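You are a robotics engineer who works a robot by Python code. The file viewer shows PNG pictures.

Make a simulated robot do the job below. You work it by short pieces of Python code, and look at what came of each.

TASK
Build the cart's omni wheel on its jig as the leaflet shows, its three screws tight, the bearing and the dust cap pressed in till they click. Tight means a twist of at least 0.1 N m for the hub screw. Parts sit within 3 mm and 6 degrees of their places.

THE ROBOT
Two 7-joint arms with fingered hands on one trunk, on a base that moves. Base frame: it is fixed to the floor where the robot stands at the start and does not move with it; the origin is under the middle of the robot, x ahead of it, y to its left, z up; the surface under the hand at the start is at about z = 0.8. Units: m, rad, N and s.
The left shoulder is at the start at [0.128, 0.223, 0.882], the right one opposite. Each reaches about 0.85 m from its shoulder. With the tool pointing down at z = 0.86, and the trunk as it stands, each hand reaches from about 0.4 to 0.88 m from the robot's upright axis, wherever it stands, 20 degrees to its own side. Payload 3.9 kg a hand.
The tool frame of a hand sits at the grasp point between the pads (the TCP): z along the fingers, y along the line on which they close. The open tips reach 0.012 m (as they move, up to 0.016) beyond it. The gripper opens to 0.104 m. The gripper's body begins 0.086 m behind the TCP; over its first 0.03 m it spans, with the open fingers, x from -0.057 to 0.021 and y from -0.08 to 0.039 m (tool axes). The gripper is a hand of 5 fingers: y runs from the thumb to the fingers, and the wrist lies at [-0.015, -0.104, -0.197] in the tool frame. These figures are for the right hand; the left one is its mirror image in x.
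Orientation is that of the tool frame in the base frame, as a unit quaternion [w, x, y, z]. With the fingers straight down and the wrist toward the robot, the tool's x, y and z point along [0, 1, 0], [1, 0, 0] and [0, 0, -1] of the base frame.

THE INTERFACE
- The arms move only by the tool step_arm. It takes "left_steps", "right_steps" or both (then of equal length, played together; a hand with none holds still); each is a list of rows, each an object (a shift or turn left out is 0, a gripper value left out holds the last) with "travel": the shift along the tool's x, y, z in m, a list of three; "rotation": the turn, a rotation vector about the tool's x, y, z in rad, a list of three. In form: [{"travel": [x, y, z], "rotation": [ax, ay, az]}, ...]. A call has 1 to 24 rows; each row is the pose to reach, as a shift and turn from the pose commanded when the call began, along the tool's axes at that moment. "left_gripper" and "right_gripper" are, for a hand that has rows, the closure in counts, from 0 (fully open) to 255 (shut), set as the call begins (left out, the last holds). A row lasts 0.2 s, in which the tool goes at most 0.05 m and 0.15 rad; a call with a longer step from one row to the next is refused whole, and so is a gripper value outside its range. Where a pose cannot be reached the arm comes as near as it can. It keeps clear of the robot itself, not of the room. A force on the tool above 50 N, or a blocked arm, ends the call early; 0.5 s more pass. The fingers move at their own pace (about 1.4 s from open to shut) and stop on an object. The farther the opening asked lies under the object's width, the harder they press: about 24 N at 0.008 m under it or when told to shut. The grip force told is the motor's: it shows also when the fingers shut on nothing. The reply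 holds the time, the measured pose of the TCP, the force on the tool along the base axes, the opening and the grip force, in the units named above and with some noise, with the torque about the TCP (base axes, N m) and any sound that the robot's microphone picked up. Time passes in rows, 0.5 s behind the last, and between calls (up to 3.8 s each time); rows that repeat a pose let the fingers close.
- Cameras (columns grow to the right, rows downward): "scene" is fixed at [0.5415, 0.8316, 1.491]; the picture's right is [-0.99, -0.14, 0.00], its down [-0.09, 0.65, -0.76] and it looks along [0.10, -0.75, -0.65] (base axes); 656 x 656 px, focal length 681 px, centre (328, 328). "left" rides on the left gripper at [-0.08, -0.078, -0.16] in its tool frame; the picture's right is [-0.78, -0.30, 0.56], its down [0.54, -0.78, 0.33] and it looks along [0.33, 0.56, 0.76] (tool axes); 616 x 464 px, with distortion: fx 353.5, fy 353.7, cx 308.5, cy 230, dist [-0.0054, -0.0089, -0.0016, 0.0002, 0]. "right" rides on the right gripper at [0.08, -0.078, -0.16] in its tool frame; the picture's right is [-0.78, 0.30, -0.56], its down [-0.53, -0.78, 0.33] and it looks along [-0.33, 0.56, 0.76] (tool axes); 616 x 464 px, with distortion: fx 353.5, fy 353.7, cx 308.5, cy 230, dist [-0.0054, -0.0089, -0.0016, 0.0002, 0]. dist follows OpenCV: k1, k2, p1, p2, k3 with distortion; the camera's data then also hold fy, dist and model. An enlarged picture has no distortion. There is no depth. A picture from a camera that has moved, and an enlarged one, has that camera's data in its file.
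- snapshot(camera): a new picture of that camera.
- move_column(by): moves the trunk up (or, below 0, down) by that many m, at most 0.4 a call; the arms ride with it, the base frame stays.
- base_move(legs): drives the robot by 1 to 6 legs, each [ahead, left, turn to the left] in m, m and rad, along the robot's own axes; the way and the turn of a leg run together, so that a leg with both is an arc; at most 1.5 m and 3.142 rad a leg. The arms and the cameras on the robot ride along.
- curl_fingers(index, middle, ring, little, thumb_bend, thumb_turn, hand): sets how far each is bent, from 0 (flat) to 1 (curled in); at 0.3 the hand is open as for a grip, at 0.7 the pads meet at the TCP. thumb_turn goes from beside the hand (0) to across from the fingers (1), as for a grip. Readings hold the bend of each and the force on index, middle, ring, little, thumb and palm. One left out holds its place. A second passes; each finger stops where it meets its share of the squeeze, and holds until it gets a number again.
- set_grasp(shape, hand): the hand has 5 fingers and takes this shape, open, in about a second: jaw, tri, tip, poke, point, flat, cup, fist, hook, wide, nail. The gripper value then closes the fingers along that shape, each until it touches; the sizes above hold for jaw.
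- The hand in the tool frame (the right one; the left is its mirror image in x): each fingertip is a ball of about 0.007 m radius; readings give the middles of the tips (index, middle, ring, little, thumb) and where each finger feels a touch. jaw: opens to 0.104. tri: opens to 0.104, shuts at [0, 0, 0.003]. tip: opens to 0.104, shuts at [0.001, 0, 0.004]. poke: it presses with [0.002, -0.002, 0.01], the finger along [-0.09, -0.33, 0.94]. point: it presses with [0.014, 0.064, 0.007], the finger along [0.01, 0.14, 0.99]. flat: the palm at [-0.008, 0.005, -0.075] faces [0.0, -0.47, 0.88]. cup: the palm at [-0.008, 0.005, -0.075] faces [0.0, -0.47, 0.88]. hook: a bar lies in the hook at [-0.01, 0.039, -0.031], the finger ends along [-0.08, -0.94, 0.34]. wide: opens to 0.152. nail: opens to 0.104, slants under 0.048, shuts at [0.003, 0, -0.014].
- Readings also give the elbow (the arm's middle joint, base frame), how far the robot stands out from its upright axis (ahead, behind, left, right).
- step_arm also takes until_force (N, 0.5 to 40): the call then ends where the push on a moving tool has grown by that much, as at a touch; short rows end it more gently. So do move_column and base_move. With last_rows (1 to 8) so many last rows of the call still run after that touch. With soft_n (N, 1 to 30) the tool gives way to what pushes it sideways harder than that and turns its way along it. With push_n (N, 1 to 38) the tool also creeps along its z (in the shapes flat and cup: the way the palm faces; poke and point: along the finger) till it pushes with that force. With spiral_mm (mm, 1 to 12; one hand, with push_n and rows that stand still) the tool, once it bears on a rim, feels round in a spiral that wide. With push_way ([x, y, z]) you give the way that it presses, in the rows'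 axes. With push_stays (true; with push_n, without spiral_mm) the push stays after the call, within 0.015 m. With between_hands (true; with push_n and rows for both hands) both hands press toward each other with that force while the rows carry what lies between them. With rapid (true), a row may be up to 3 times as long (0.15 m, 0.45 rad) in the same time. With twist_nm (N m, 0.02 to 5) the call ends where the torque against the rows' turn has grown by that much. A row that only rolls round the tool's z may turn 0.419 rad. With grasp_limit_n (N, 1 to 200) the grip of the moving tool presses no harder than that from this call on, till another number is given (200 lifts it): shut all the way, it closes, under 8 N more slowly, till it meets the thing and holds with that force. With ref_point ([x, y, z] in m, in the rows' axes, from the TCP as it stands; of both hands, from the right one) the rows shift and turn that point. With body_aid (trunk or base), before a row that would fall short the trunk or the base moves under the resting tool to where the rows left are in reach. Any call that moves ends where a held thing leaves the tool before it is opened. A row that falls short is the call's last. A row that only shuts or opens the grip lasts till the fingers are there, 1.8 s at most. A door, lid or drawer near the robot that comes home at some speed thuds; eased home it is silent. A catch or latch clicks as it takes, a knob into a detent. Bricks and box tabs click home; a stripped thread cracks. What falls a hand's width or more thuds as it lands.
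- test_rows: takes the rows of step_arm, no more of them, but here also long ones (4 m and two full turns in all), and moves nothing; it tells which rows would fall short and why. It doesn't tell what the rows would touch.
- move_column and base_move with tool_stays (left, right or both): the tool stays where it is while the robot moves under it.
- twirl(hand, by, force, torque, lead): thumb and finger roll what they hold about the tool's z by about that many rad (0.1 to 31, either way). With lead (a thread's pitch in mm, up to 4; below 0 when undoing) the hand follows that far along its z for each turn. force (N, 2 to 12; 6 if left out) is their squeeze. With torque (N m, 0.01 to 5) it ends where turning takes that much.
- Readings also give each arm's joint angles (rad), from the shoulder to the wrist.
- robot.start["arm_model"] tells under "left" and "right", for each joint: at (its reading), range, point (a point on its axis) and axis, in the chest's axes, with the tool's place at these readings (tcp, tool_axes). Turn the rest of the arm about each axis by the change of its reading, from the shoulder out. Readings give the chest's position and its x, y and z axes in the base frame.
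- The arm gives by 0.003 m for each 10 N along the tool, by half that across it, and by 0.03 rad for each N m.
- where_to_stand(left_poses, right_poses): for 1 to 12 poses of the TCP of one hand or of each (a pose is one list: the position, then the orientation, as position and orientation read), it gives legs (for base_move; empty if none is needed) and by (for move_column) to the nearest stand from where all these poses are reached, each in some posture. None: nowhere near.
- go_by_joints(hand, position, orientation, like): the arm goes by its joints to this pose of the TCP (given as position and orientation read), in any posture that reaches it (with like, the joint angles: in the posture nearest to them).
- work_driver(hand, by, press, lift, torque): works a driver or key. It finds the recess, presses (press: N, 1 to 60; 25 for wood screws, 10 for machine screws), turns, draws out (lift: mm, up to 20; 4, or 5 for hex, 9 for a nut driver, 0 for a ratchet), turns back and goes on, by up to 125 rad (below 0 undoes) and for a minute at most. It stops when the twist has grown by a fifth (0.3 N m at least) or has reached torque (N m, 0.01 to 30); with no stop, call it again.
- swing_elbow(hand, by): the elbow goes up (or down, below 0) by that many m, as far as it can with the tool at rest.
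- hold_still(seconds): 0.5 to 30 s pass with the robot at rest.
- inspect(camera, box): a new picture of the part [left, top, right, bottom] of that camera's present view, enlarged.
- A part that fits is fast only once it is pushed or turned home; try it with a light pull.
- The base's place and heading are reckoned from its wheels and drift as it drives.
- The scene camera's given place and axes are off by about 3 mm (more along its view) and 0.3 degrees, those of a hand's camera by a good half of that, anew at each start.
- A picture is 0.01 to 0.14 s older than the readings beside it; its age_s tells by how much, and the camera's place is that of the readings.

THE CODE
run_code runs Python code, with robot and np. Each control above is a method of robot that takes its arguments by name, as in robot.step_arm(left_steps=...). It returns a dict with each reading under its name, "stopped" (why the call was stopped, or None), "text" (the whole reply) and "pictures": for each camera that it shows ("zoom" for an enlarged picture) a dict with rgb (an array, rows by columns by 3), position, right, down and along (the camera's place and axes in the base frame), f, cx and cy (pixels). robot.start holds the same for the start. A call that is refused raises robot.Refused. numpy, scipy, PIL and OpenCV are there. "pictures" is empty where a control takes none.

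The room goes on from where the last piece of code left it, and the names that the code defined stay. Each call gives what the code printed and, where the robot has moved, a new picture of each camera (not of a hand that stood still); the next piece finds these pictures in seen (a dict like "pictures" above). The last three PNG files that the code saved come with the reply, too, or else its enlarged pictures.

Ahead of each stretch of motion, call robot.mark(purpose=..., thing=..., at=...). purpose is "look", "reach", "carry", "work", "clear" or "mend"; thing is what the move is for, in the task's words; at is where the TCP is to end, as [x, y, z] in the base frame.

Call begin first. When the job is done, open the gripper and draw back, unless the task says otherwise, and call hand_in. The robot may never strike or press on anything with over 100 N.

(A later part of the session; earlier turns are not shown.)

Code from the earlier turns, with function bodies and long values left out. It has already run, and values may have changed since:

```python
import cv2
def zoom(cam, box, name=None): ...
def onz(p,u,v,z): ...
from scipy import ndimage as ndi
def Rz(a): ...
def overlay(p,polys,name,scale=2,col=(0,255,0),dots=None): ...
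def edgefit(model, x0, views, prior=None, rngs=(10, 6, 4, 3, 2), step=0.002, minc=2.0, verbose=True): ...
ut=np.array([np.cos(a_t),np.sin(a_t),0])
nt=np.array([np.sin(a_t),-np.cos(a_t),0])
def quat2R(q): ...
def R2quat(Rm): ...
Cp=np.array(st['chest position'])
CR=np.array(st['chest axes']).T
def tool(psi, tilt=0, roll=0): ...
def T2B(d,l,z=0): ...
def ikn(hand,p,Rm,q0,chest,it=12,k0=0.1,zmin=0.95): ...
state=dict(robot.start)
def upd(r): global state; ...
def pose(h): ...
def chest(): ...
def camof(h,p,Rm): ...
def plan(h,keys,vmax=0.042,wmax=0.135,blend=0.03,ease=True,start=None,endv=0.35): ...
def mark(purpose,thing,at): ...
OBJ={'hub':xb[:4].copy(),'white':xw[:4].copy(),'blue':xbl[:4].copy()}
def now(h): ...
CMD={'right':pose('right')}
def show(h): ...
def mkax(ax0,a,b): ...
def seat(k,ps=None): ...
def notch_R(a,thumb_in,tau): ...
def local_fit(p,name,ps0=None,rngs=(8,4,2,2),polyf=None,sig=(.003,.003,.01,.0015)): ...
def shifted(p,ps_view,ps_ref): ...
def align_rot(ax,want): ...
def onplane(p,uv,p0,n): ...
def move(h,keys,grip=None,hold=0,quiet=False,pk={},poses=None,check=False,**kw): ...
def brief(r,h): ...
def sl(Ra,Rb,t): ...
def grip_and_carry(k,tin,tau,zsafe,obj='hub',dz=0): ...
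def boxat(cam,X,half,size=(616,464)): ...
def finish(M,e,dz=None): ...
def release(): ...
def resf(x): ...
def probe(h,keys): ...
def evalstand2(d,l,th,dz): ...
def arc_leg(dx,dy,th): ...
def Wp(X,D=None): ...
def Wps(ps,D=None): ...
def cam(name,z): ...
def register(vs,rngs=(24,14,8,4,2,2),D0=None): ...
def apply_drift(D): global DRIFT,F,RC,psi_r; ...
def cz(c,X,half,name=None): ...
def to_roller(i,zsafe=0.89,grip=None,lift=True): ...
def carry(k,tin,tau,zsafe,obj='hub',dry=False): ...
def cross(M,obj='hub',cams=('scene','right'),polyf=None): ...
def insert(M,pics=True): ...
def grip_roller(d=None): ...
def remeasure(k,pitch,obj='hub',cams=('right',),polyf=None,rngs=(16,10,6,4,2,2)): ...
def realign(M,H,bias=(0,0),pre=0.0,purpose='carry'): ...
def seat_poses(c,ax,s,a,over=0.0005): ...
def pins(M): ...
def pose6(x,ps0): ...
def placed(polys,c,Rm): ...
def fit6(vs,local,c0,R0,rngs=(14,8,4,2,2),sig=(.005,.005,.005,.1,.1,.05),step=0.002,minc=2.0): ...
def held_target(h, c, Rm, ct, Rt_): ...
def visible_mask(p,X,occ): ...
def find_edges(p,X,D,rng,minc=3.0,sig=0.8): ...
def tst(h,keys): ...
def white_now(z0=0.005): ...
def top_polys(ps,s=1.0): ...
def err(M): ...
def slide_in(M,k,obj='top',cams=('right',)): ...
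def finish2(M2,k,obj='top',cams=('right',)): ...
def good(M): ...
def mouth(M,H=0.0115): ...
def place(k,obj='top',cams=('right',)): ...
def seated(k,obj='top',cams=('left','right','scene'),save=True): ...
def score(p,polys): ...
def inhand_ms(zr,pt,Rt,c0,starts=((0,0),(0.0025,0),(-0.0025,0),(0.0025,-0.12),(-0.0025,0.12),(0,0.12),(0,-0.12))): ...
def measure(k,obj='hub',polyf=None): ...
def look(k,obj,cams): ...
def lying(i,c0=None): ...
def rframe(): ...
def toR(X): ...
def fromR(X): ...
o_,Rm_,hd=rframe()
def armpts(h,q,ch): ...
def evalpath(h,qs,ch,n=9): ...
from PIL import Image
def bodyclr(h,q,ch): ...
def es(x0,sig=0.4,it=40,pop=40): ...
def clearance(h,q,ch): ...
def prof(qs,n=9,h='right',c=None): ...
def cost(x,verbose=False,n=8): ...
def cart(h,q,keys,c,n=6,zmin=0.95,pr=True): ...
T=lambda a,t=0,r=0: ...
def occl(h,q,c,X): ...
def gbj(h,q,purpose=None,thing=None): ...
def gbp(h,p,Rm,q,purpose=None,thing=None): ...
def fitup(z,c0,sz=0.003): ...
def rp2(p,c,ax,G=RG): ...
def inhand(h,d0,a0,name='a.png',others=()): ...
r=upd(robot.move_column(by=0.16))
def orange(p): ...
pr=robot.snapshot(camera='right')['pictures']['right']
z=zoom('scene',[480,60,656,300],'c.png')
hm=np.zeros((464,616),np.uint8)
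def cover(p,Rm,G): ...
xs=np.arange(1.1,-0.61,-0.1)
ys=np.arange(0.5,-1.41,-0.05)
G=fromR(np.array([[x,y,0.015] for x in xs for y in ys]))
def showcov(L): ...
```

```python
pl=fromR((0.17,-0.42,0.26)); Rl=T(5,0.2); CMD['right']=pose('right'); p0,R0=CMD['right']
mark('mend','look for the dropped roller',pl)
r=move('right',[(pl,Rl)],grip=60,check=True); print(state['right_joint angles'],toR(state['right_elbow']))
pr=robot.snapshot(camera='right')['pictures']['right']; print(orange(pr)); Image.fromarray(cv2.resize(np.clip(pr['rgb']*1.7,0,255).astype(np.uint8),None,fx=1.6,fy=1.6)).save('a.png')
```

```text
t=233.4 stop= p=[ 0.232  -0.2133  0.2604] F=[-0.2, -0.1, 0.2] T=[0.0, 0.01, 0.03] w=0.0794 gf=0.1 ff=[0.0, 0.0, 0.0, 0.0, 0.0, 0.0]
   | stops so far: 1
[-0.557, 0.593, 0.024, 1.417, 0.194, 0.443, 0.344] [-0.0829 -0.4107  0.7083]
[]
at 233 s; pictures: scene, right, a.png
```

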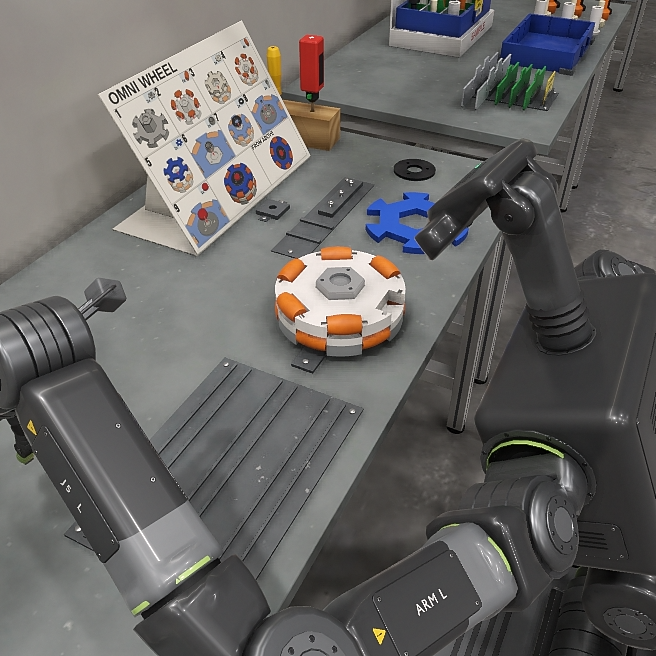

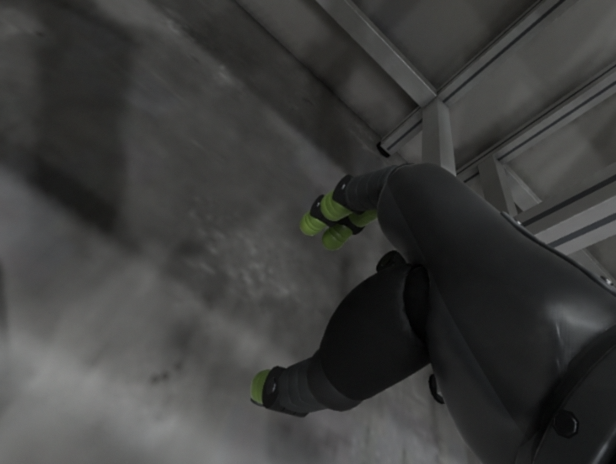

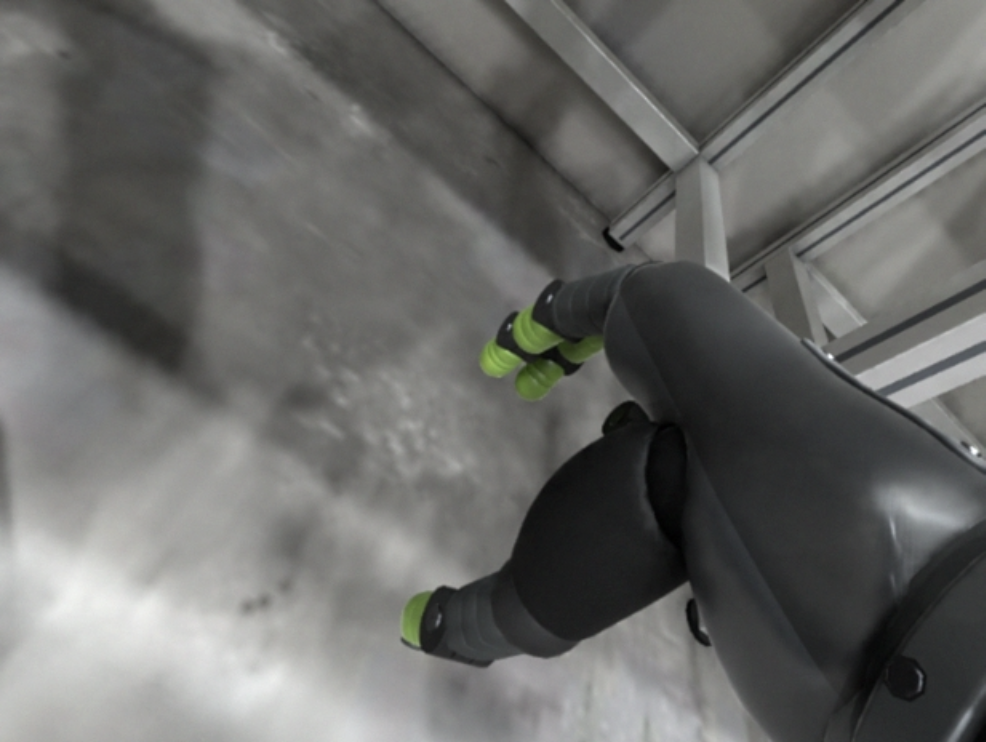

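```python
SEEN=[(np.array([0.3097,-0.116,0.1016]),quat2R([0.194,0.189,0.956,-0.111])),pose('right')]
xs=np.arange(1.1,-1.01,-0.1); ys=np.arange(0.7,-1.61,-0.06); G=fromR(np.array([[x,y,0.015] for x in xs for y in ys]))
cands=[(fromR((0.12,-0.46,0.3)),T(-75,0.15)),(fromR((0.08,-0.46,0.3)),T(-155,0.15))]
showcov(SEEN+cands)
print(tst('right',cands[:1])); print(tst('right',cands))
```

```text
1.1 0 0 0 0 0 0 . . . . . . . . 1 1 1 1 1 1 1 1 1 1 1 1 . . . . . . . . . . . . .
  1.0 0 0 0 0 0 0 . . . . . . . . 1 1 1 0 1 1 1 1 1 1 . . . . . . . . . . . . . . .
  0.9 0 0 0 0 0 0 0 . . . . . . . 1 1 1 0 1 1 1 1 1 . . . . . . . . . . . . . . . .
  0.8 0 0 0 0 0 0 0 0 . . . . . 1 1 1 0 0 1 1 1 1 . . . . . . . . . . . . . . . . .
  0.7 0 0 0 0 0 0 0 0 0 . . . . 1 1 1 0 0 1 1 1 1 . . . . . . . . . . . . . . . . .
  0.6 0 0 0 0 0 0 0 0 0 0 . . . 1 1 1 0 0 0 1 1 . . . 2 . . . . . . . . . . . . . .
  0.5 . . . 0 0 0 0 0 0 0 0 . 1 1 1 1 1 0 0 1 1 1 1 2 2 2 2 2 2 2 2 2 2 2 2 2 2 2 2
  0.4 . . . . . . 0 0 0 0 0 0 0 1 1 0 1 1 0 1 1 1 2 2 2 2 2 2 2 2 2 2 2 2 2 2 2 2 2
  0.3 . . . . . . . . . 0 0 0 0 0 0 1 0 0 0 1 1 1 2 2 1 1 1 2 2 2 2 2 2 2 2 2 2 2 2
  0.2 . . . . . . . . . # # # # # # 0 0 X 0 1 1 2 1 2 2 2 2 2 2 2 2 2 2 2 2 2 2 2 2
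  0.1 . . . . . . . . # # # # # # # # 0 0 1 2 2 2 2 2 2 2 . 2 2 2 2 2 2 2 2 2 2 2 2
 -0.0 . . . . . . . . # # # # # # # # 3 . 3 3 3 2 2 2 2 2 2 . . . . . 2 2 2 2 2 2 2
 -0.1 . . . . . . . . # # # # # # # # . . 3 3 3 2 3 3 3 3 3 3 3 . . . . . . 2 2 2 2
 -0.2 . . . . . . . . . # # # # # # . . . 3 3 3 2 2 2 3 3 3 3 3 . . . . . . . . . 2
 -0.3 . . . . . . . . . . . . . . 3 . . . 3 3 3 3 2 2 2 3 3 3 3 . . . . . . . . . .
 -0.4 . . . . . . . . . . . . . . . . . . . . . 3 3 2 3 3 3 3 3 . . . . . . . . . .
 -0.5 . . . . . . . . . . . . . . . . . . . . 3 3 3 3 3 3 3 3 3 . . . . . . . . . .
 -0.6 . . . . . . . . . . . . . . . . . . . . 3 3 3 3 3 3 3 3 3 . . . . . . . . . .
 -0.7 . . . . . . . . . . . . . . . . . . . . 3 3 3 3 3 3 3 3 3 . . . . . . . . . .
 -0.8 . . . . . . . . . . . . . . . . . . . 3 3 3 3 3 3 3 3 3 3 . . . . . . . . . .
 -0.9 . . . . . . . . . . . . . . . . . . . 3 3 3 3 3 3 3 3 3 3 3 . . . . . . . . .
 -1.0 . . . . . . . . . . . . . . . . . . 3 3 3 3 3 3 3 3 3 3 3 3 . . . . . . . . .
every row is in reach
every row is in reach
at 233 s; pictures: scene
```

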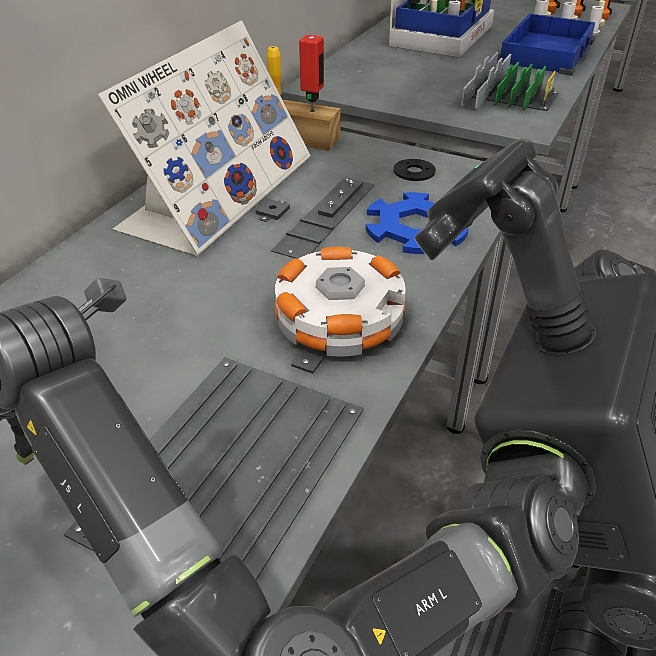

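```python
def scan(L):
    for i,(pl,Rl) in enumerate(L):
        mark('mend','look for the dropped roller',pl)
        r=move('right',[(pl,Rl)],check=True); print(state['right_joint angles'],toR(state['right_elbow'])); SEEN.append(pose('right'))
        pr=robot.snapshot(camera='right')['pictures']['right']; o=orange(pr); print(o)
        Image.fromarray(cv2.resize(np.clip(pr['rgb']*1.5,0,255).astype(np.uint8),None,fx=1.4,fy=1.4)).save('abc'[i%3]+'.png')
        if o or r['stopped']: return pr,o
    return pr,o
pr,o=scan([(fromR((0.14,-0.44,0.29)),T(-48,0.15)),(fromR((0.10,-0.46,0.3)),T(-110,0.15))])
```

```text
t=236.2 stop= p=[ 0.1984 -0.2215  0.2916] F=[0.0, 0.4, -0.5] T=[0.03, 0.04, -0.05] w=0.0794 gf=0.0 ff=[0.1, 0.0, 0.0, 0.1, 0.1, 0.0]
   | stops so far: 1
[-0.483, -0.161, 0.59, 1.761, 0.281, -0.131, 0.23] [-0.1206 -0.1817  0.6637]
[]
t=240.3 stop= p=[ 0.1542 -0.2289  0.2991] F=[-0.1, 0.3, 0.4] T=[-0.02, 0.02, 0.02] w=0.0794 gf=0.0 ff=[0.0, 0.1, 0.0, 0.0, 0.0, 0.0]
   | stops so far: 1
[-0.475, 0.227, 0.166, 1.873, -0.475, -1.309, 2.169] [-0.1109 -0.3018  0.6617]
[(870, array([320., 442.]))]
at 240 s; pictures: scene, right, a.png, b.png
```

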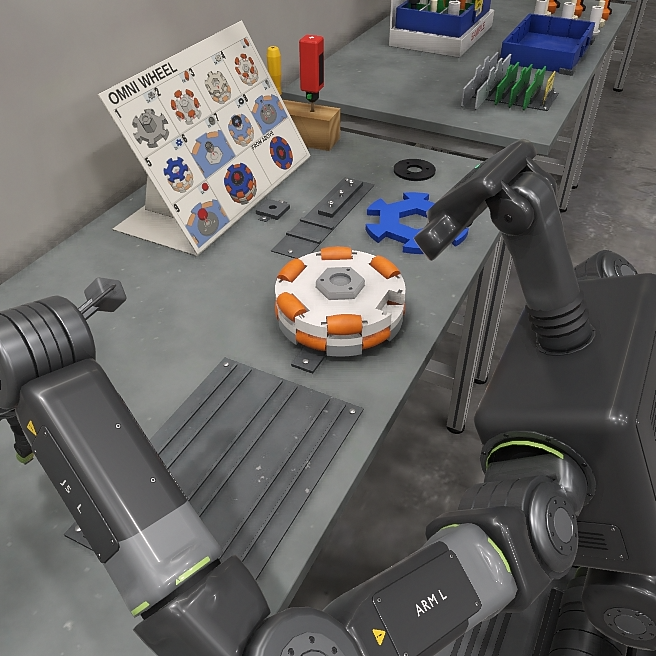

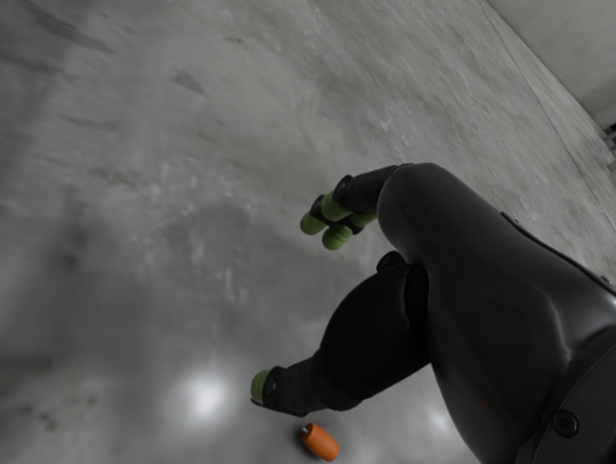

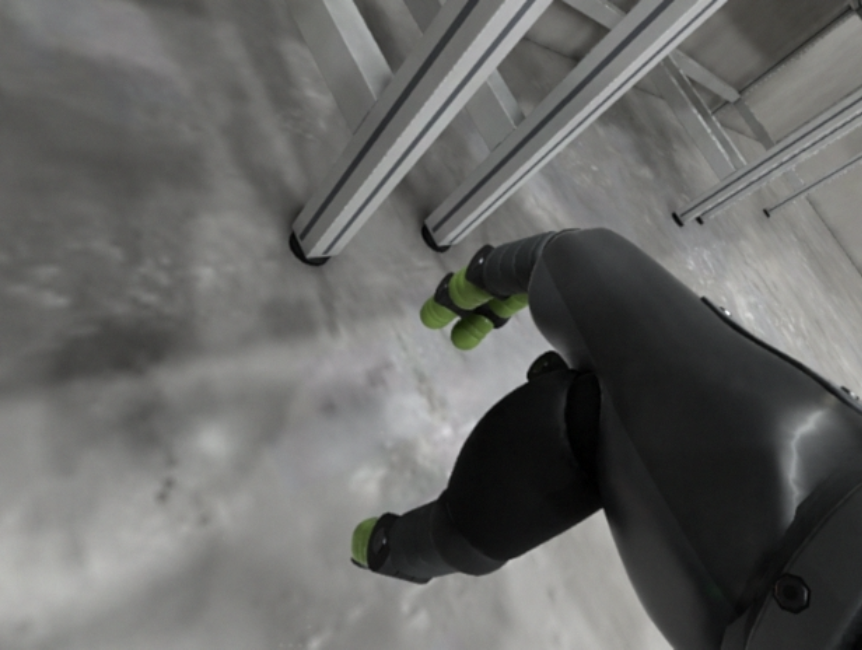

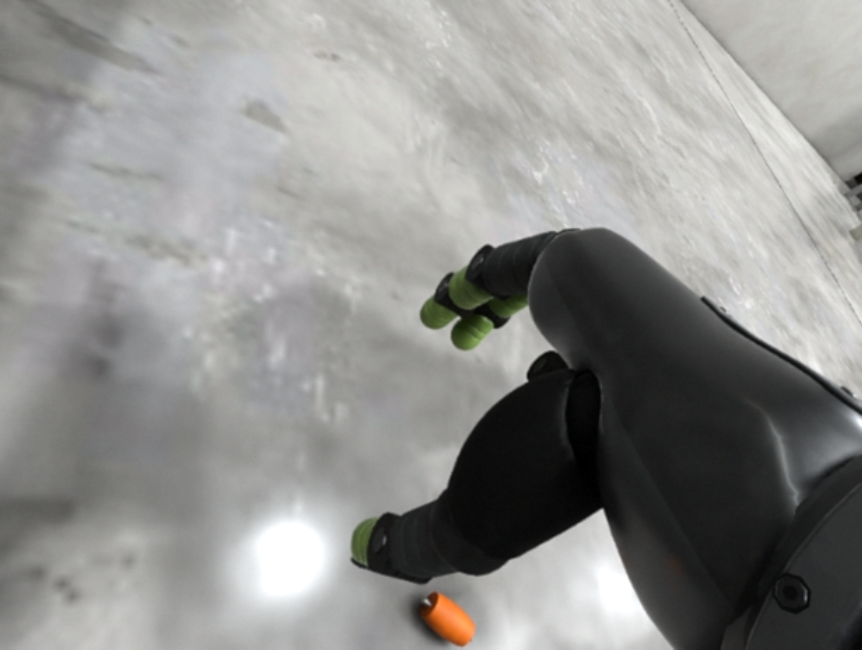

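```python
z=cam('right',zoom('right',[275,400,360,464])); z['orange']=1
oo=orange(z); print(oo)
a=z['rgb'].astype(float); m=(a[...,0]>1.5*a[...,1])&(a[...,1]>1.25*a[...,2])&(a[...,0]>35); vv,uu=np.nonzero(m)
P=np.array([onz(z,u,v,0.015) for u,v in zip(uu[::50],vv[::50])]); c0=P.mean(0); ax=np.linalg.svd(P-c0)[2][0]; print(c0,toR(c0),ax)
def fitly(z,c0,ax,sz=0.0005,name='a.png'):
    a0=np.arctan2(ax[1],ax[0])
    def mk(x):
        a=np.array([np.cos(a0+x[3]),np.sin(a0+x[3]),0]); c=c0+x[:3]; return c,a*np.sign(a@(c-z['position']))
    x=edgefit(lambda x:[(dict(z),rp2(z,*mk(x)))],np.zeros(4),[z],prior=lambda x:x/np.array([.005,.005,sz,.2]),rngs=(20,14,8,4,2),step=0.001,minc=1.5)
    overlay(z,rp2(z,*mk(x)),name,1.2); return mk(x)
Fc,Fa=fitly(z,c0,ax); print(Fc,toR(Fc),'axis deg rel',np.degrees(np.arctan2(Fa[1],Fa[0])-hd))
```

```text
[(45246, array([329., 308.])), (5, array([236., 208.]))]
[-0.0363 -0.0911  0.015 ] [-0.1233 -0.3928  0.015 ] [-0.6833  0.7302 -0.    ]
n [108] rms 0.20445037575949532
[-0.0355 -0.0922  0.0146] [-0.1221 -0.3936  0.0146] axis deg rel 147.00833837114342
at 240 s; pictures: a.png
```

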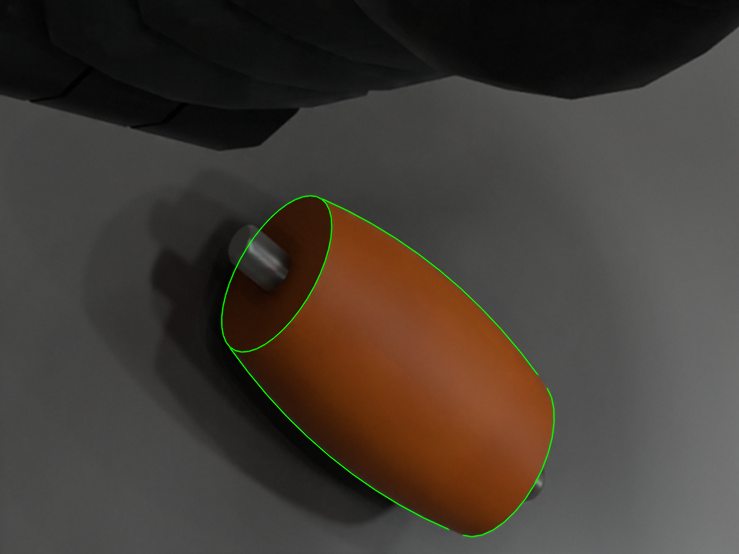

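```python
Rg=tool(np.arctan2(Fa[1],Fa[0])+np.pi/2); print(np.degrees(np.arctan2(Rg[1,1],Rg[0,1])-hd))
pg=Fc+[0,0,0.004]
w=robot.where_to_stand(right_poses=[[float(a) for a in np.r_[pg,R2quat(Rg)]]]); print(w['text'])
chl=(np.array([0.3198,0.204,0.8501]),np.array([[0.8183,-0.278,-0.5031],[0.3218,0.9468,0.0003],[0.4763,-0.1622,0.8642]]).T)
qn=np.array(state['right_joint angles'])
for back in (0.1,0.15,0.2,0.25,0.3):
    p=pg+Rz(hd)@[back,0,0]
    q,e,pts=ikn('right',p,Rg,qn,chl,it=60,zmin=0.3); c=clearance('right',q,chl); print(back,round(e,4),q.round(2),round(c[1],3),toR(pts[5]).round(3))
print('bench frame of base',(np.array([*state['robot x, y, heading'][:2]])-T2B(0,0,0)[:2])@np.array([nt[:2],ut[:2]]).T)
```

```text
-122.99166162885659
legs: None
by: None
0.1 0.0041 [ 0.21  0.02  0.74  0.31 -1.57 -0.41  2.99] -0.029 [ 0.024 -0.299  0.22 ]
0.15 0.0 [ 0.21  0.05  0.35  0.42 -1.03 -0.55  2.81] -0.025 [ 0.072 -0.298  0.216]
0.2 0.0 [ 0.24  0.07  0.24  0.5  -0.84 -0.66  2.69] -0.013 [ 0.122 -0.298  0.216]
0.25 0.0 [ 0.32  0.08  0.17  0.51 -0.73 -0.74  2.64] 0.006 [ 0.172 -0.298  0.216]
0.3 0.0 [ 0.43  0.1   0.12  0.44 -0.68 -0.79  2.61] 0.031 [ 0.222 -0.298  0.216]
bench frame of base [0.1163 0.2956]
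at 240 s; pictures: scene
```

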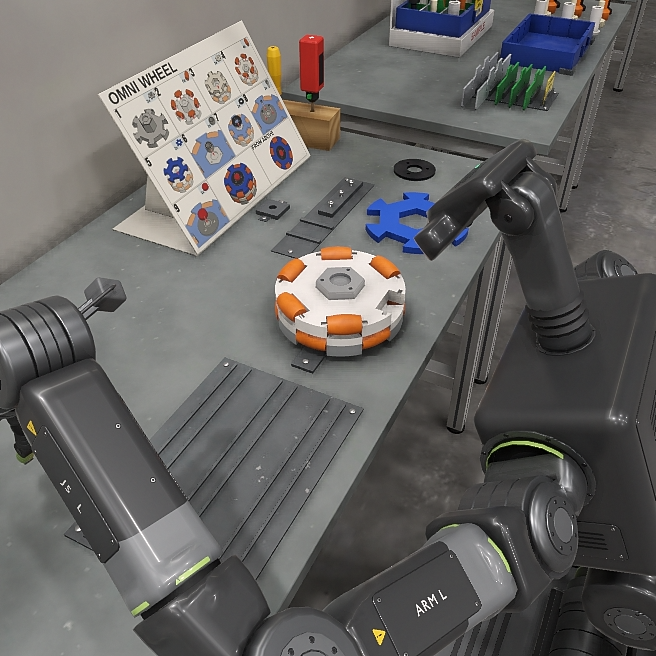

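```python
for back,left in ((0.27,0),(0.30,0),(0.33,0),(0.30,0.025)):
    p=pg+Rz(hd)@[back-0.017,-left,0.036]
    print(back,left,toR(p).round(3),tst('right',[(p+[0,0,0.15],Rg),(p,Rg)]))
```

```text
0.27 0 [ 0.131 -0.394  0.055] every row is in reach
0.3 0 [ 0.161 -0.394  0.055] every row is in reach
0.33 0 [ 0.191 -0.394  0.055] every row is in reach
0.3 0.025 [ 0.161 -0.419  0.055] every row is in reach
at 240 s; pictures: scene
```

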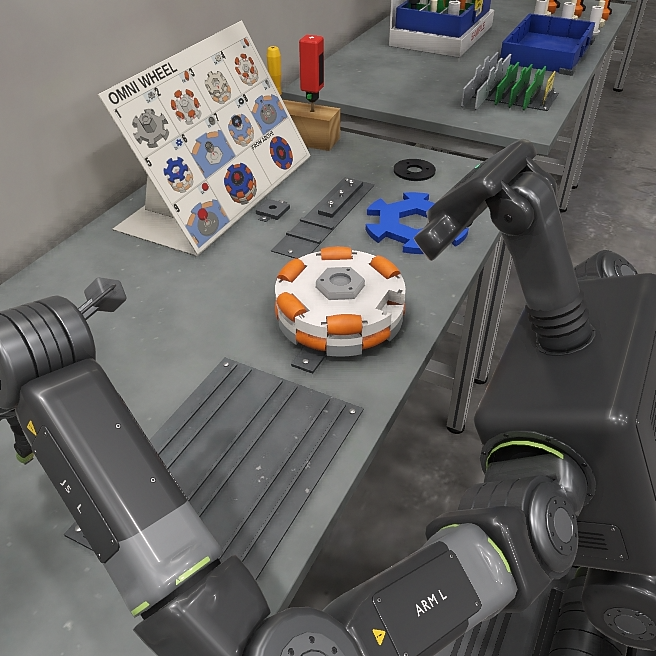

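```python
B0=list(state['robot x, y, heading'])
mark('mend','dropped roller',pose('right')[0]+Rz(hd)@[-0.3,0,0])
r=upd(robot.base_move(legs=[[-0.30,0.0,0.0]])); brief(r,'right'); assert not r['stopped']
print(state['robot x, y, heading'],toR(state['left_elbow']),toR(state['left_position']))
r=upd(robot.move_column(by=-0.03)); brief(r,'right'); assert not r['stopped']
for h in('left','right'): CMD[h]=pose(h)
print(state['trunk travel left (down, up)'],toR(state['left_elbow']),toR(state['left_position']),toR(Fc))
hov=pg+[0,0,0.07]; print(tst('right',[(hov,Rg),(pg-[0,0,0.002],Rg)]))
mark('mend','dropped roller',hov)
r=move('right',[(hov+[0,0,0.04],Rg),(hov,Rg)],grip=125,check=True); print(state['right_joint angles'],toR(state['right_elbow']))
z=dict(cz('right',Fc,55),orange=1); Fc1,Fa1=fitly(z,Fc,Fa); print(Fc1,Fc,np.degrees(np.arctan2(Fa1[1],Fa1[0])-hd))
```

```text
t=242.8 stop= p=[-0.1316 -0.1297  0.3002] F=[0.0, 0.7, 0.5] T=[0.0, -0.02, -0.02] w=0.0794 gf=0.1 ff=[0.0, 0.0, 0.0, 0.1, 0.1, 0.1]
   | stops so far: 1
[-0.0786, 0.3391, -0.333] [0.2395 0.5087 0.9891] [0.6163 0.4254 0.9578]
t=243.8 stop= p=[-0.1327 -0.13    0.2695] F=[0.3, 0.8, -0.8] T=[0.02, -0.02, -0.01] w=0.0794 gf=0.2 ff=[0.1, 0.0, 0.1, 0.1, 0.0, 0.0]
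   | stops so far: 1
[-0.002, 0.39] [0.3228 0.5034 0.8697] [0.6143 0.4254 0.9277] [ 0.182  -0.3936  0.0146]
every row is in reach
t=245.6 stop= p=[-0.0359 -0.0906  0.0877] F=[0.5, -0.1, 0.7] T=[0.0, -0.04, 0.0] w=0.0524 gf=0.1 ff=[0.0, 0.1, 0.0, 0.0, 0.1, 0.1]
   | stops so far: 1
[0.115, 0.211, -0.087, 1.138, -0.356, -1.164, 2.496] [ 0.0423 -0.2895  0.5232]
n [101] rms 0.222010584922376
[-0.0341 -0.0917  0.0143] [-0.0355 -0.0922  0.0146] 147.1308728603024
at 246 s; pictures: scene, right, left, a.png
```

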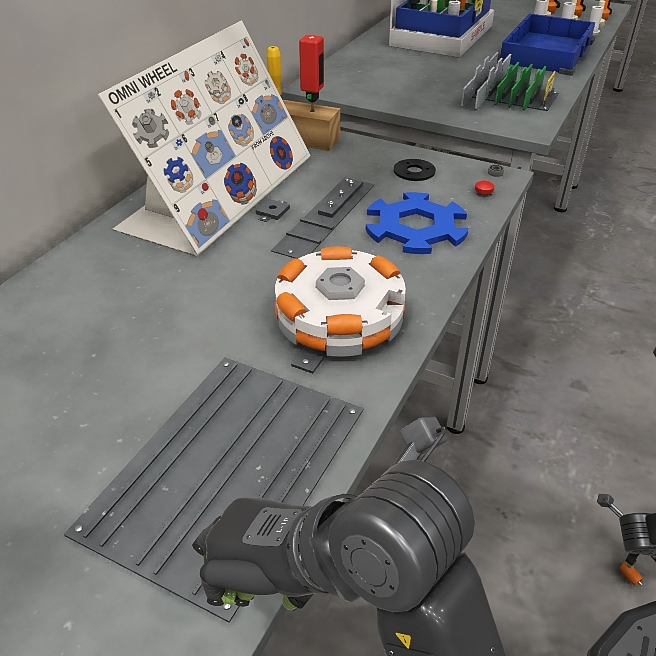

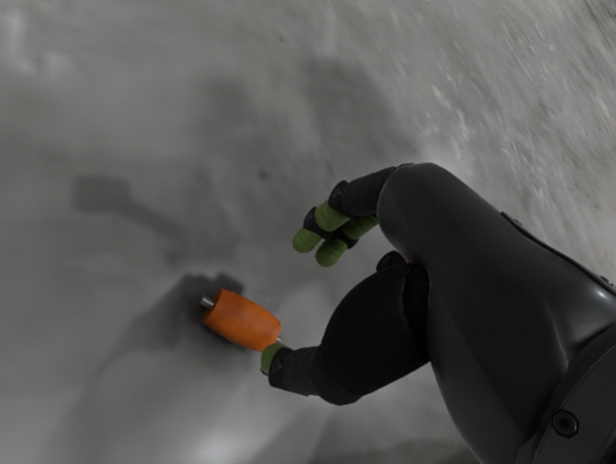

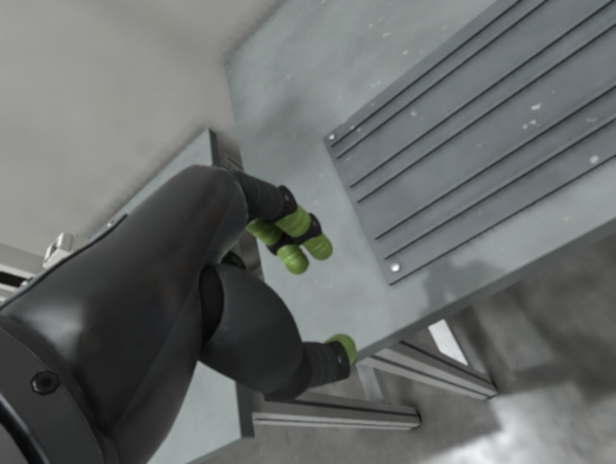

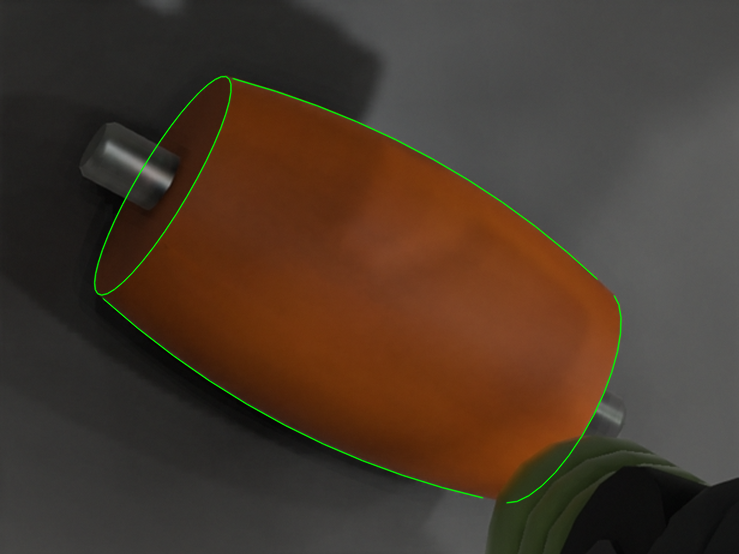

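```python
S1={}
for n,b in dict(blue=[355,165,480,290],black=[380,135,450,205],bc=[455,135,535,215],scr=[295,160,385,250],drv=[245,25,375,155],hub=[265,225,415,375]).items(): S1[n]=zoom('scene',b)
Fc=Fc1; Rg=tool(np.arctan2(Fa1[1],Fa1[0])+np.pi/2); pg=np.r_[Fc[:2],0.0185]
mark('mend','dropped roller',pg)
r=move('right',None,poses=[(pg+[0,0,z_],Rg) for z_ in(0.055,0.033,0.015,0.005,0.0)],check=True); show('right'); print(state['right_fingertips'],state['right_joint angles'])
z=dict(cz('right',Fc,70),orange=1); Fc2,Fa2=fitly(z,Fc,Fa1); pt,Rt=now('right'); dd=Rt.T@(Fc2-pt); print(Fc2,dd*1000,Rt.T@Fa2)
```

```text
t=247.0 stop= p=[-0.0337 -0.0935  0.0201] F=[-0.3, 0.0, 0.3] T=[0.03, 0.0, -0.03] w=0.0524 gf=0.1 ff=[0.0, 0.0, 0.0, 0.1, 0.0, 0.0]
   | stops so far: 1
now [-0.0345 -0.0923  0.0193] off cmd mm [-0.4 -0.6  0.8] mrad [-3.7  2.4 -0.8]
[[0.0088, 0.0335, 0.0042], [-0.009, 0.0342, 0.0041], [-0.0247, -0.0074, -0.0557], [-0.0356, -0.0088, -0.0621], [-0.0005, -0.0345, 0.002]] [0.403, 0.155, -0.127, 0.518, -0.471, -0.86, 2.662]
n [84] rms 0.2953370132423637
[-0.0347 -0.0907  0.0149] [-1.3736 -0.8569  4.3993] [-1.     -0.0004 -0.0014]
at 247 s; pictures: scene, right, a.png
```

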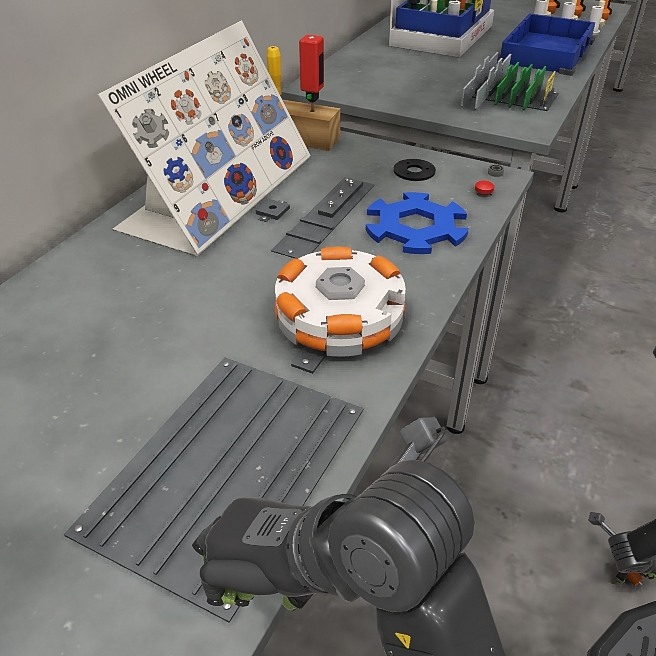

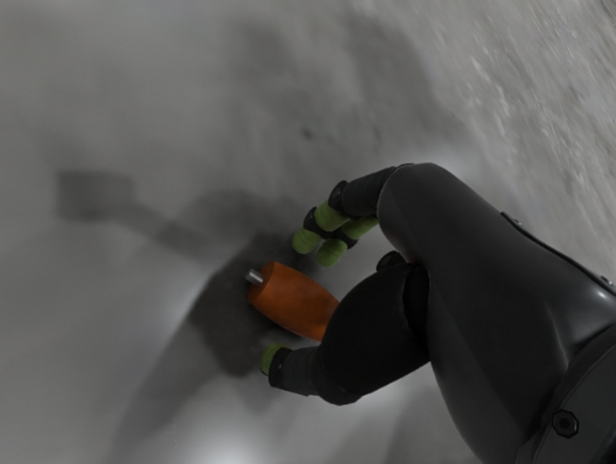

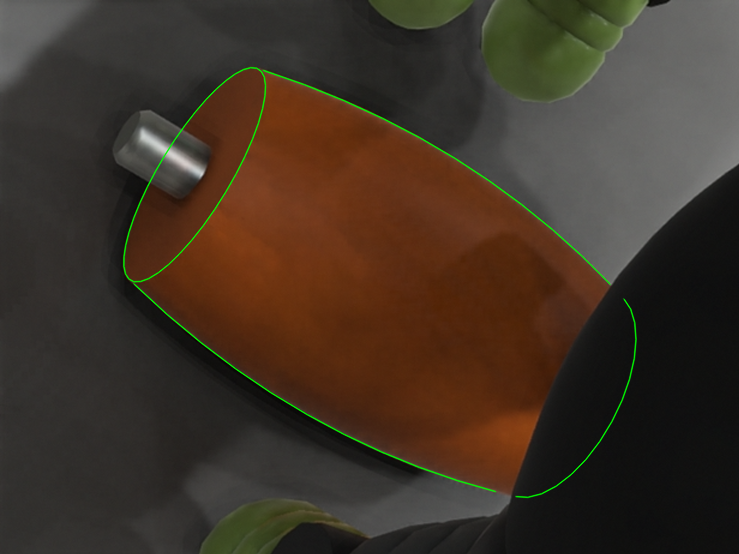

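```python
p0,R0=CMD['right']; t=p0+R0@np.array([-0.0012,-0.0003,0.0011])
mark('mend','dropped roller',t)
r=move('right',None,poses=[(t,R0)],hold=6,grip=255,grasp_limit_n=12); print(state['right_fingertips'])
dH,aH=inhand('right',np.array([0,-0.0005,0.0035]),np.array([1.,0,0]))
```

```text
t=248.9 stop= p=[-0.0341 -0.0903  0.0195] F=[0.0, 0.0, -0.4] T=[-0.03, 0.0, 0.02] w=0.022 gf=11.7 ff=[7.0, 4.6, 0.0, 0.0, 11.6, 0.1]
   | right_mean force: [0.01, -0.04, 0.01]
   | right_touch: [[0.009, 0.012, 0.004], [-0.0076, 0.014, 0.003], -, -, [-0.0006, -0.0165, 0.004]]
   | stops so far: 1
[[0.0087, 0.0171, 0.0035], [-0.0087, 0.0176, 0.0028], [-0.0256, -0.0074, -0.0592], [-0.0362, -0.0066, -0.0658], [-0.0002, -0.0226, 0.0032]]
n [77] rms 0.17689443643256925
in tool [ 0.812  -1.1676  3.3447] [ 0.9984 -0.0555  0.0142] world [-0.0337 -0.0908  0.016 ] [ 0.664  -0.7476 -0.0129]
at 249 s; pictures: scene, right, a.png
```

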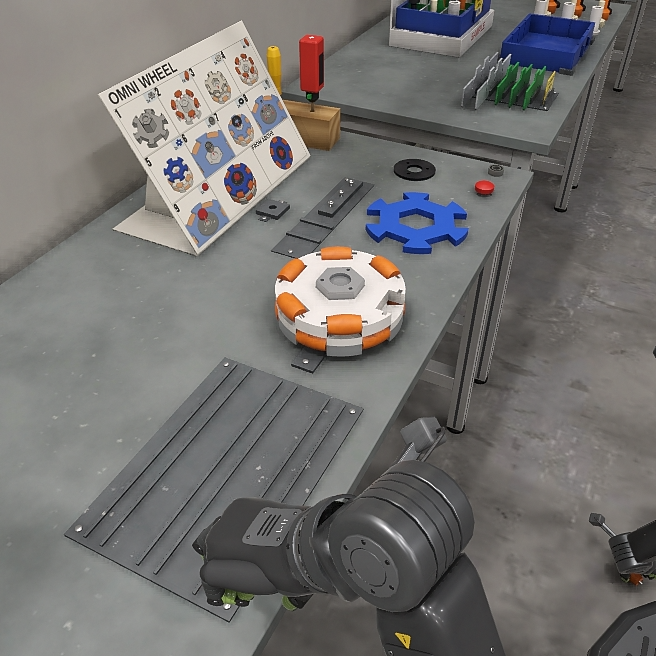

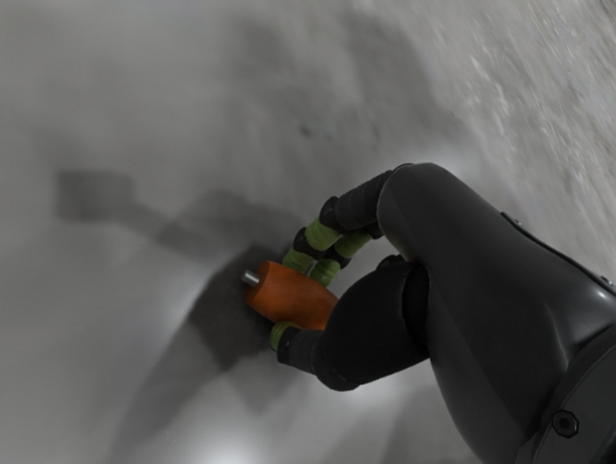

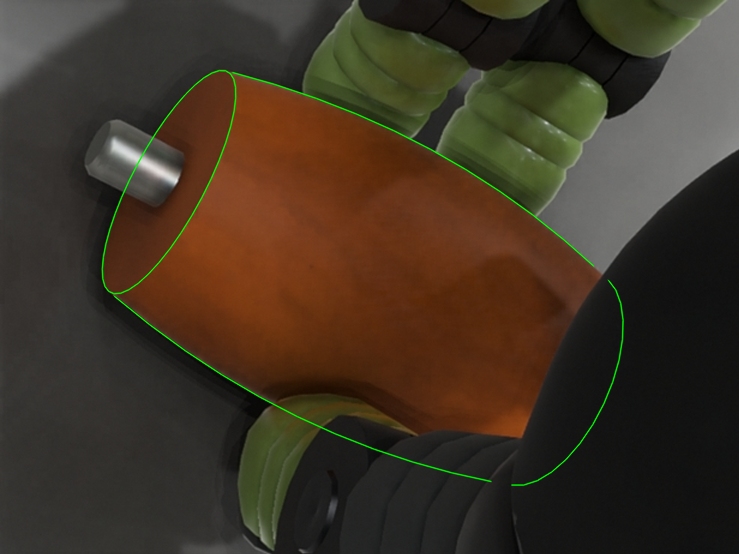

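```python
print(Cp,CR)
o0=np.r_[B0[:2],0]; R0b=Rz(B0[2])
def toB(X): return (np.array(X)-o0)@R0b
def fromB(X): return np.array(X)@R0b.T+o0
for n,X in dict(hub=np.r_[OBJ['hub'][:2],0.88],k5=seat(5,OBJ['top'])[0],blue=np.r_[OBJ['blue'][:2],0.813],black=Wp([0.5435,-0.4885,0.806]),bear=Wp([0.3745,-0.5,0.812]),cap=Wp([0.402,-0.411,0.82]),s1=Wp([0.696,-0.301,0.82]),s3=Wp([0.667,-0.386,0.82]),drv=Wp([0.777,-0.6,1.0])).items(): print(n,toB(X).round(3))
print(np.degrees(seat(5,OBJ['top'])[1]-B0[2]))
print(state['chest position'],toR(state['chest position']),state['chest axes'])
```

```text
[0.0934 0.002  0.8991] [[ 0.9064  0.      0.4223]
 [-0.0004  1.      0.0008]
 [-0.4223 -0.0009  0.9064]]
hub [ 0.482 -0.068  0.88 ]
k5 [ 0.398 -0.069  0.864]
blue [ 0.479 -0.383  0.813]
black [ 0.557 -0.581  0.806]
bear [ 0.401 -0.647  0.812]
cap [ 0.398 -0.554  0.82 ]
s1 [ 0.64  -0.354  0.82 ]
s3 [ 0.641 -0.444  0.82 ]
drv [ 0.814 -0.61   1.   ]
180.1784592018431
[0.0363, 0.3009, 0.8468] [0.1211 0.0014 0.8468] [[0.8134, -0.2792, -0.5103], [0.3241, 0.946, -0.001], [0.483, -0.1646, 0.86]]
at 249 s; pictures: none, as the robot has not moved
```

```python
o_,Rr_,h_=rframe(); hd=h_; edge=0.3262+0.301
ch=chest(); qn=np.array(state['right_joint angles']); p0,R0=CMD['right']
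keysU=[(p0+[0,0,0.08],R0),(fromR((0.27,-0.43,0.28)),T(-105,0)),(fromR((0.40,-0.42,0.5)),T(-55,0.05)),(fromR((0.46,-0.33,0.74)),T(0,0.1))]
qs=cart('right',qn,keysU,ch,n=4,zmin=0.3)
print(tst('right',keysU))
```

```text
err 0.000 tab 0.408 base 0.033 [ 0.29  0.16 -0.09  0.76 -0.44 -0.97  2.58] [ 0.18 -0.39  0.04] [ 0.1  -0.27  0.51]
err 0.000 tab 0.408 base 0.038 [ 0.21  0.17 -0.06  0.93 -0.42 -1.05  2.52] [ 0.18 -0.39  0.06] [ 0.07 -0.28  0.51]
err 0.000 tab 0.408 base 0.045 [ 0.14  0.17 -0.04  1.08 -0.4  -1.12  2.47] [ 0.18 -0.39  0.08] [ 0.05 -0.28  0.52]
err 0.000 tab 0.408 base 0.052 [ 0.09  0.18 -0.02  1.2  -0.39 -1.18  2.44] [ 0.18 -0.39  0.1 ] [ 0.03 -0.28  0.53]
err 0.000 tab 0.408 base 0.085 [ 0.01  0.22 -0.01  1.44 -0.36 -1.3   2.32] [ 0.2  -0.4   0.14] [ 0.01 -0.29  0.54]
err 0.000 tab 0.408 base 0.118 [-0.04  0.27 -0.    1.63 -0.33 -1.4   2.22] [ 0.23 -0.41  0.19] [ 0.   -0.31  0.55]
err 0.000 tab 0.378 base 0.150 [-0.07  0.33  0.02  1.8  -0.29 -1.49  2.11] [ 0.25 -0.42  0.23] [-0.01 -0.33  0.56]
err 0.000 tab 0.333 base 0.183 [-0.09  0.39  0.05  1.95 -0.24 -1.58  2.01] [ 0.27 -0.43  0.28] [-0.01 -0.35  0.57]
err 0.000 tab 0.283 base 0.210 [-0.11  0.49  0.05  2.13 -0.22 -1.64  1.85] [ 0.3  -0.43  0.34] [-0.   -0.38  0.58]
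err 0.000 tab 0.239 base 0.243 [-0.1   0.6   0.07  2.28 -0.14 -1.67  1.69] [ 0.33 -0.42  0.39] [ 0.01 -0.41  0.6 ]
err 0.000 tab 0.204 base 0.285 [-0.08  0.73  0.14  2.4  -0.01 -1.69  1.54] [ 0.37 -0.42  0.45] [ 0.03 -0.44  0.62]
err 0.000 tab 0.181 base 0.334 [-0.04  0.88  0.25  2.48  0.19 -1.68  1.39] [ 0.4  -0.42  0.5 ] [ 0.06 -0.48  0.64]
err 0.022 tab 0.170 base 0.382 [ 0.02  1.03  0.4   2.5   0.5  -1.65  1.24] [ 0.43 -0.41  0.55] [ 0.09 -0.51  0.68]
err 0.031 tab 0.128 base 0.435 [ 0.12  1.15  0.57  2.5   0.84 -1.64  1.04] [ 0.45 -0.39  0.62] [ 0.12 -0.53  0.71]
err 0.021 tab 0.092 base 0.479 [ 0.24  1.27  0.69  2.5   1.13 -1.61  0.9 ] [ 0.46 -0.36  0.68] [ 0.15 -0.54  0.74]
err 0.000 tab 0.088 base 0.497 [ 0.34  1.4   0.76  2.49  1.36 -1.54  0.8 ] [ 0.46 -0.33  0.74] [ 0.16 -0.55  0.78]
right hand would fall short: row 8, 9, 10, 11 (row 8: joint 4 at its end (1 is at the shoulder); short by 0.051 m and 0.192 rad; another posture of the arm reaches the last pose; with body_aid the robot looks for a place from whic
at 249 s; pictures: scene
```

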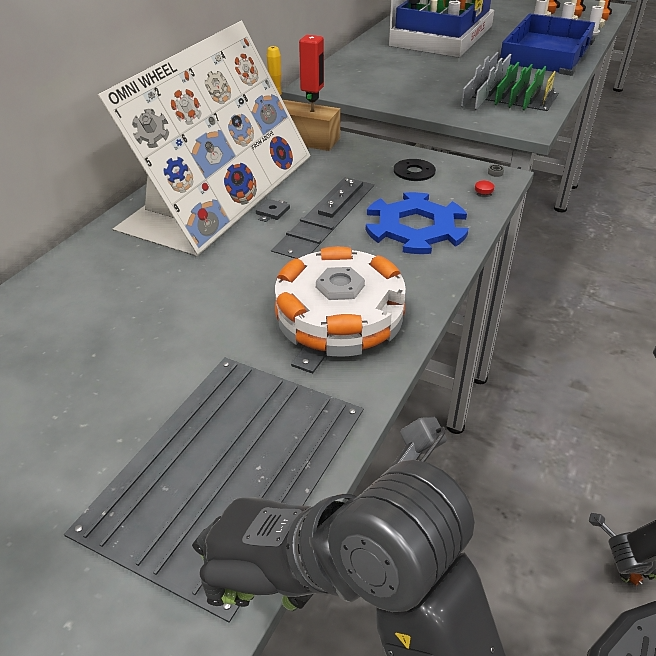

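```python
keysU=[(p0+[0,0,0.08],R0),(fromR((0.30,-0.45,0.28)),T(-103,0)),(fromR((0.47,-0.47,0.48)),T(-58,0.05))]
pk=dict(vmax=0.033,wmax=0.12,blend=0.04,endv=0.3)
ps=plan('right',keysU,start=CMD['right'],**pk); ps=[(p0+[0,0,0.004],R0)]+ps; print(len(ps))
mark('mend','dropped roller back to the wheel',keysU[-1][0])
r=move('right',None,poses=ps,check=True); print(state['right_joint angles'],toR(state['right_elbow']),state['right_fingertips'])
dH,aH=inhand('right',dH,aH)
```

```text
20
t=253.5 stop= p=[ 0.2128 -0.2576  0.4798] F=[0.2, -0.1, -0.9] T=[-0.01, -0.06, 0.01] w=0.0218 gf=11.9 ff=[6.9, 4.7, 0.1, 0.0, 11.4, 0.1]
   | right_touch: [[0.0085, 0.0112, 0.0033], [-0.0094, 0.0115, 0.0031], -, -, [0.0, -0.0167, 0.0043]]
   | stops so far: 1
[0.213, 0.972, 0.106, 2.182, 0.264, -1.585, 1.405] [ 0.1147 -0.4926  0.6501] [[0.0087, 0.0171, 0.0035], [-0.0086, 0.0169, 0.0032], [-0.0252, -0.0049, -0.0647], [-0.0365, -0.0051, -0.0708], [-0.0002, -0.0226, 0.0032]]
n [80] rms 0.16351550161378364
in tool [ 1.2511 -0.8678  4.2752] [ 0.9983 -0.0479  0.0319] world [ 0.2135 -0.2583  0.476 ] [ 0.9617  0.2717 -0.0349]
at 253 s; pictures: scene, right, a.png
```

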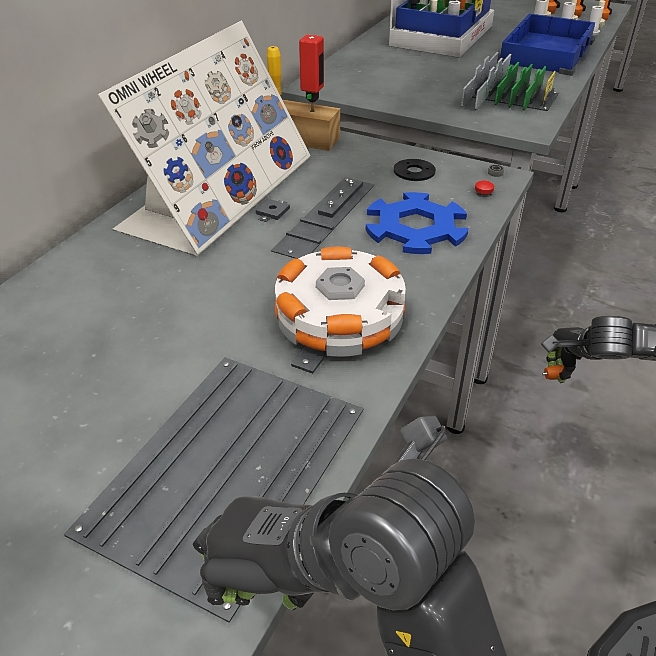

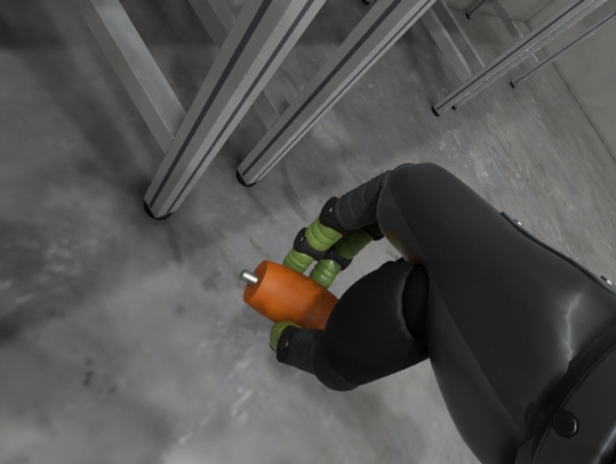

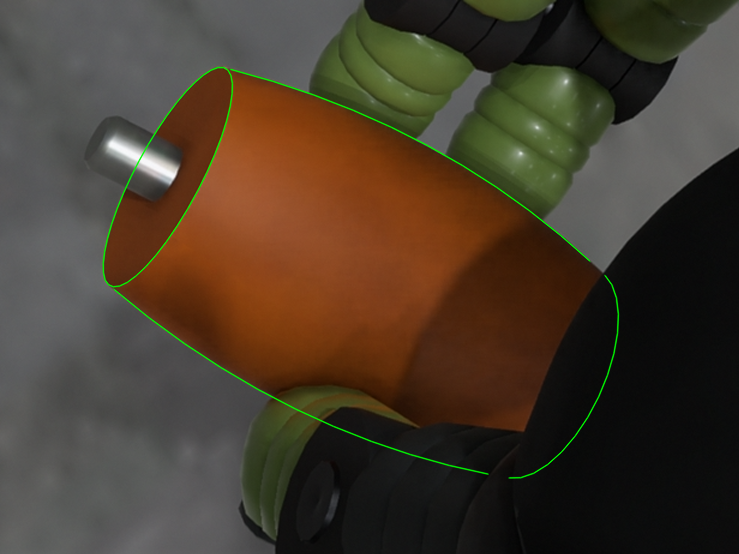

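```python
mark('mend','dropped roller back to the wheel',pose('right')[0]+[0,0,0.24])
r=upd(robot.move_column(by=0.24)); brief(r,'right')
for h in('left','right'): CMD[h]=pose(h)
for k in['left_joint angles','right_joint angles','chest axes','trunk travel left (down, up)','stands out','robot x, y, heading']: print(k,state[k])
for k in['left_position','left_elbow','right_position','right_elbow','chest position']: print(k,toR(state[k]))
dH,aH=inhand('right',dH,aH)
```

```text
t=257.0 stop= p=[ 0.2135 -0.2584  0.7184] F=[0.1, -0.2, -0.1] T=[0.02, -0.01, 0.01] w=0.0209 gf=12.1 ff=[6.9, 4.7, 0.0, 0.1, 11.5, 0.0]
   | right_touch: [[0.0091, 0.0117, 0.0035], [-0.009, 0.0129, 0.0033], -, -, [-0.0003, -0.0177, 0.004]]
   | stops so far: 1
left_joint angles [1.623, 0.735, -0.536, 1.126, 0.878, -1.682, 0.049]
right_joint angles [0.243, 0.487, 0.049, 1.696, -0.096, -1.477, 0.969]
chest axes [[0.9427, -0.323, -0.084], [0.3241, 0.946, -0.0002], [0.0795, -0.027, 0.9965]]
trunk travel left (down, up) [-0.242, 0.15]
stands out [0.678, 0.397, 0.512, 0.527]
robot x, y, heading [-0.0786, 0.3392, -0.333]
left_position [0.6164 0.4241 1.1665]
left_elbow [0.2835 0.4361 1.1336]
right_position [ 0.4714 -0.4693  0.7184]
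right_elbow [ 0.1014 -0.3792  0.8393]
chest position [-0.0035  0.001   1.1258]
n [80] rms 0.19197254681285128
in tool [ 1.1526 -0.7814  4.451 ] [ 0.9982 -0.0577  0.0143] world [ 0.2131 -0.258   0.7142] [ 0.9602  0.2785 -0.0203]
at 257 s; pictures: scene, right, left, a.png
```

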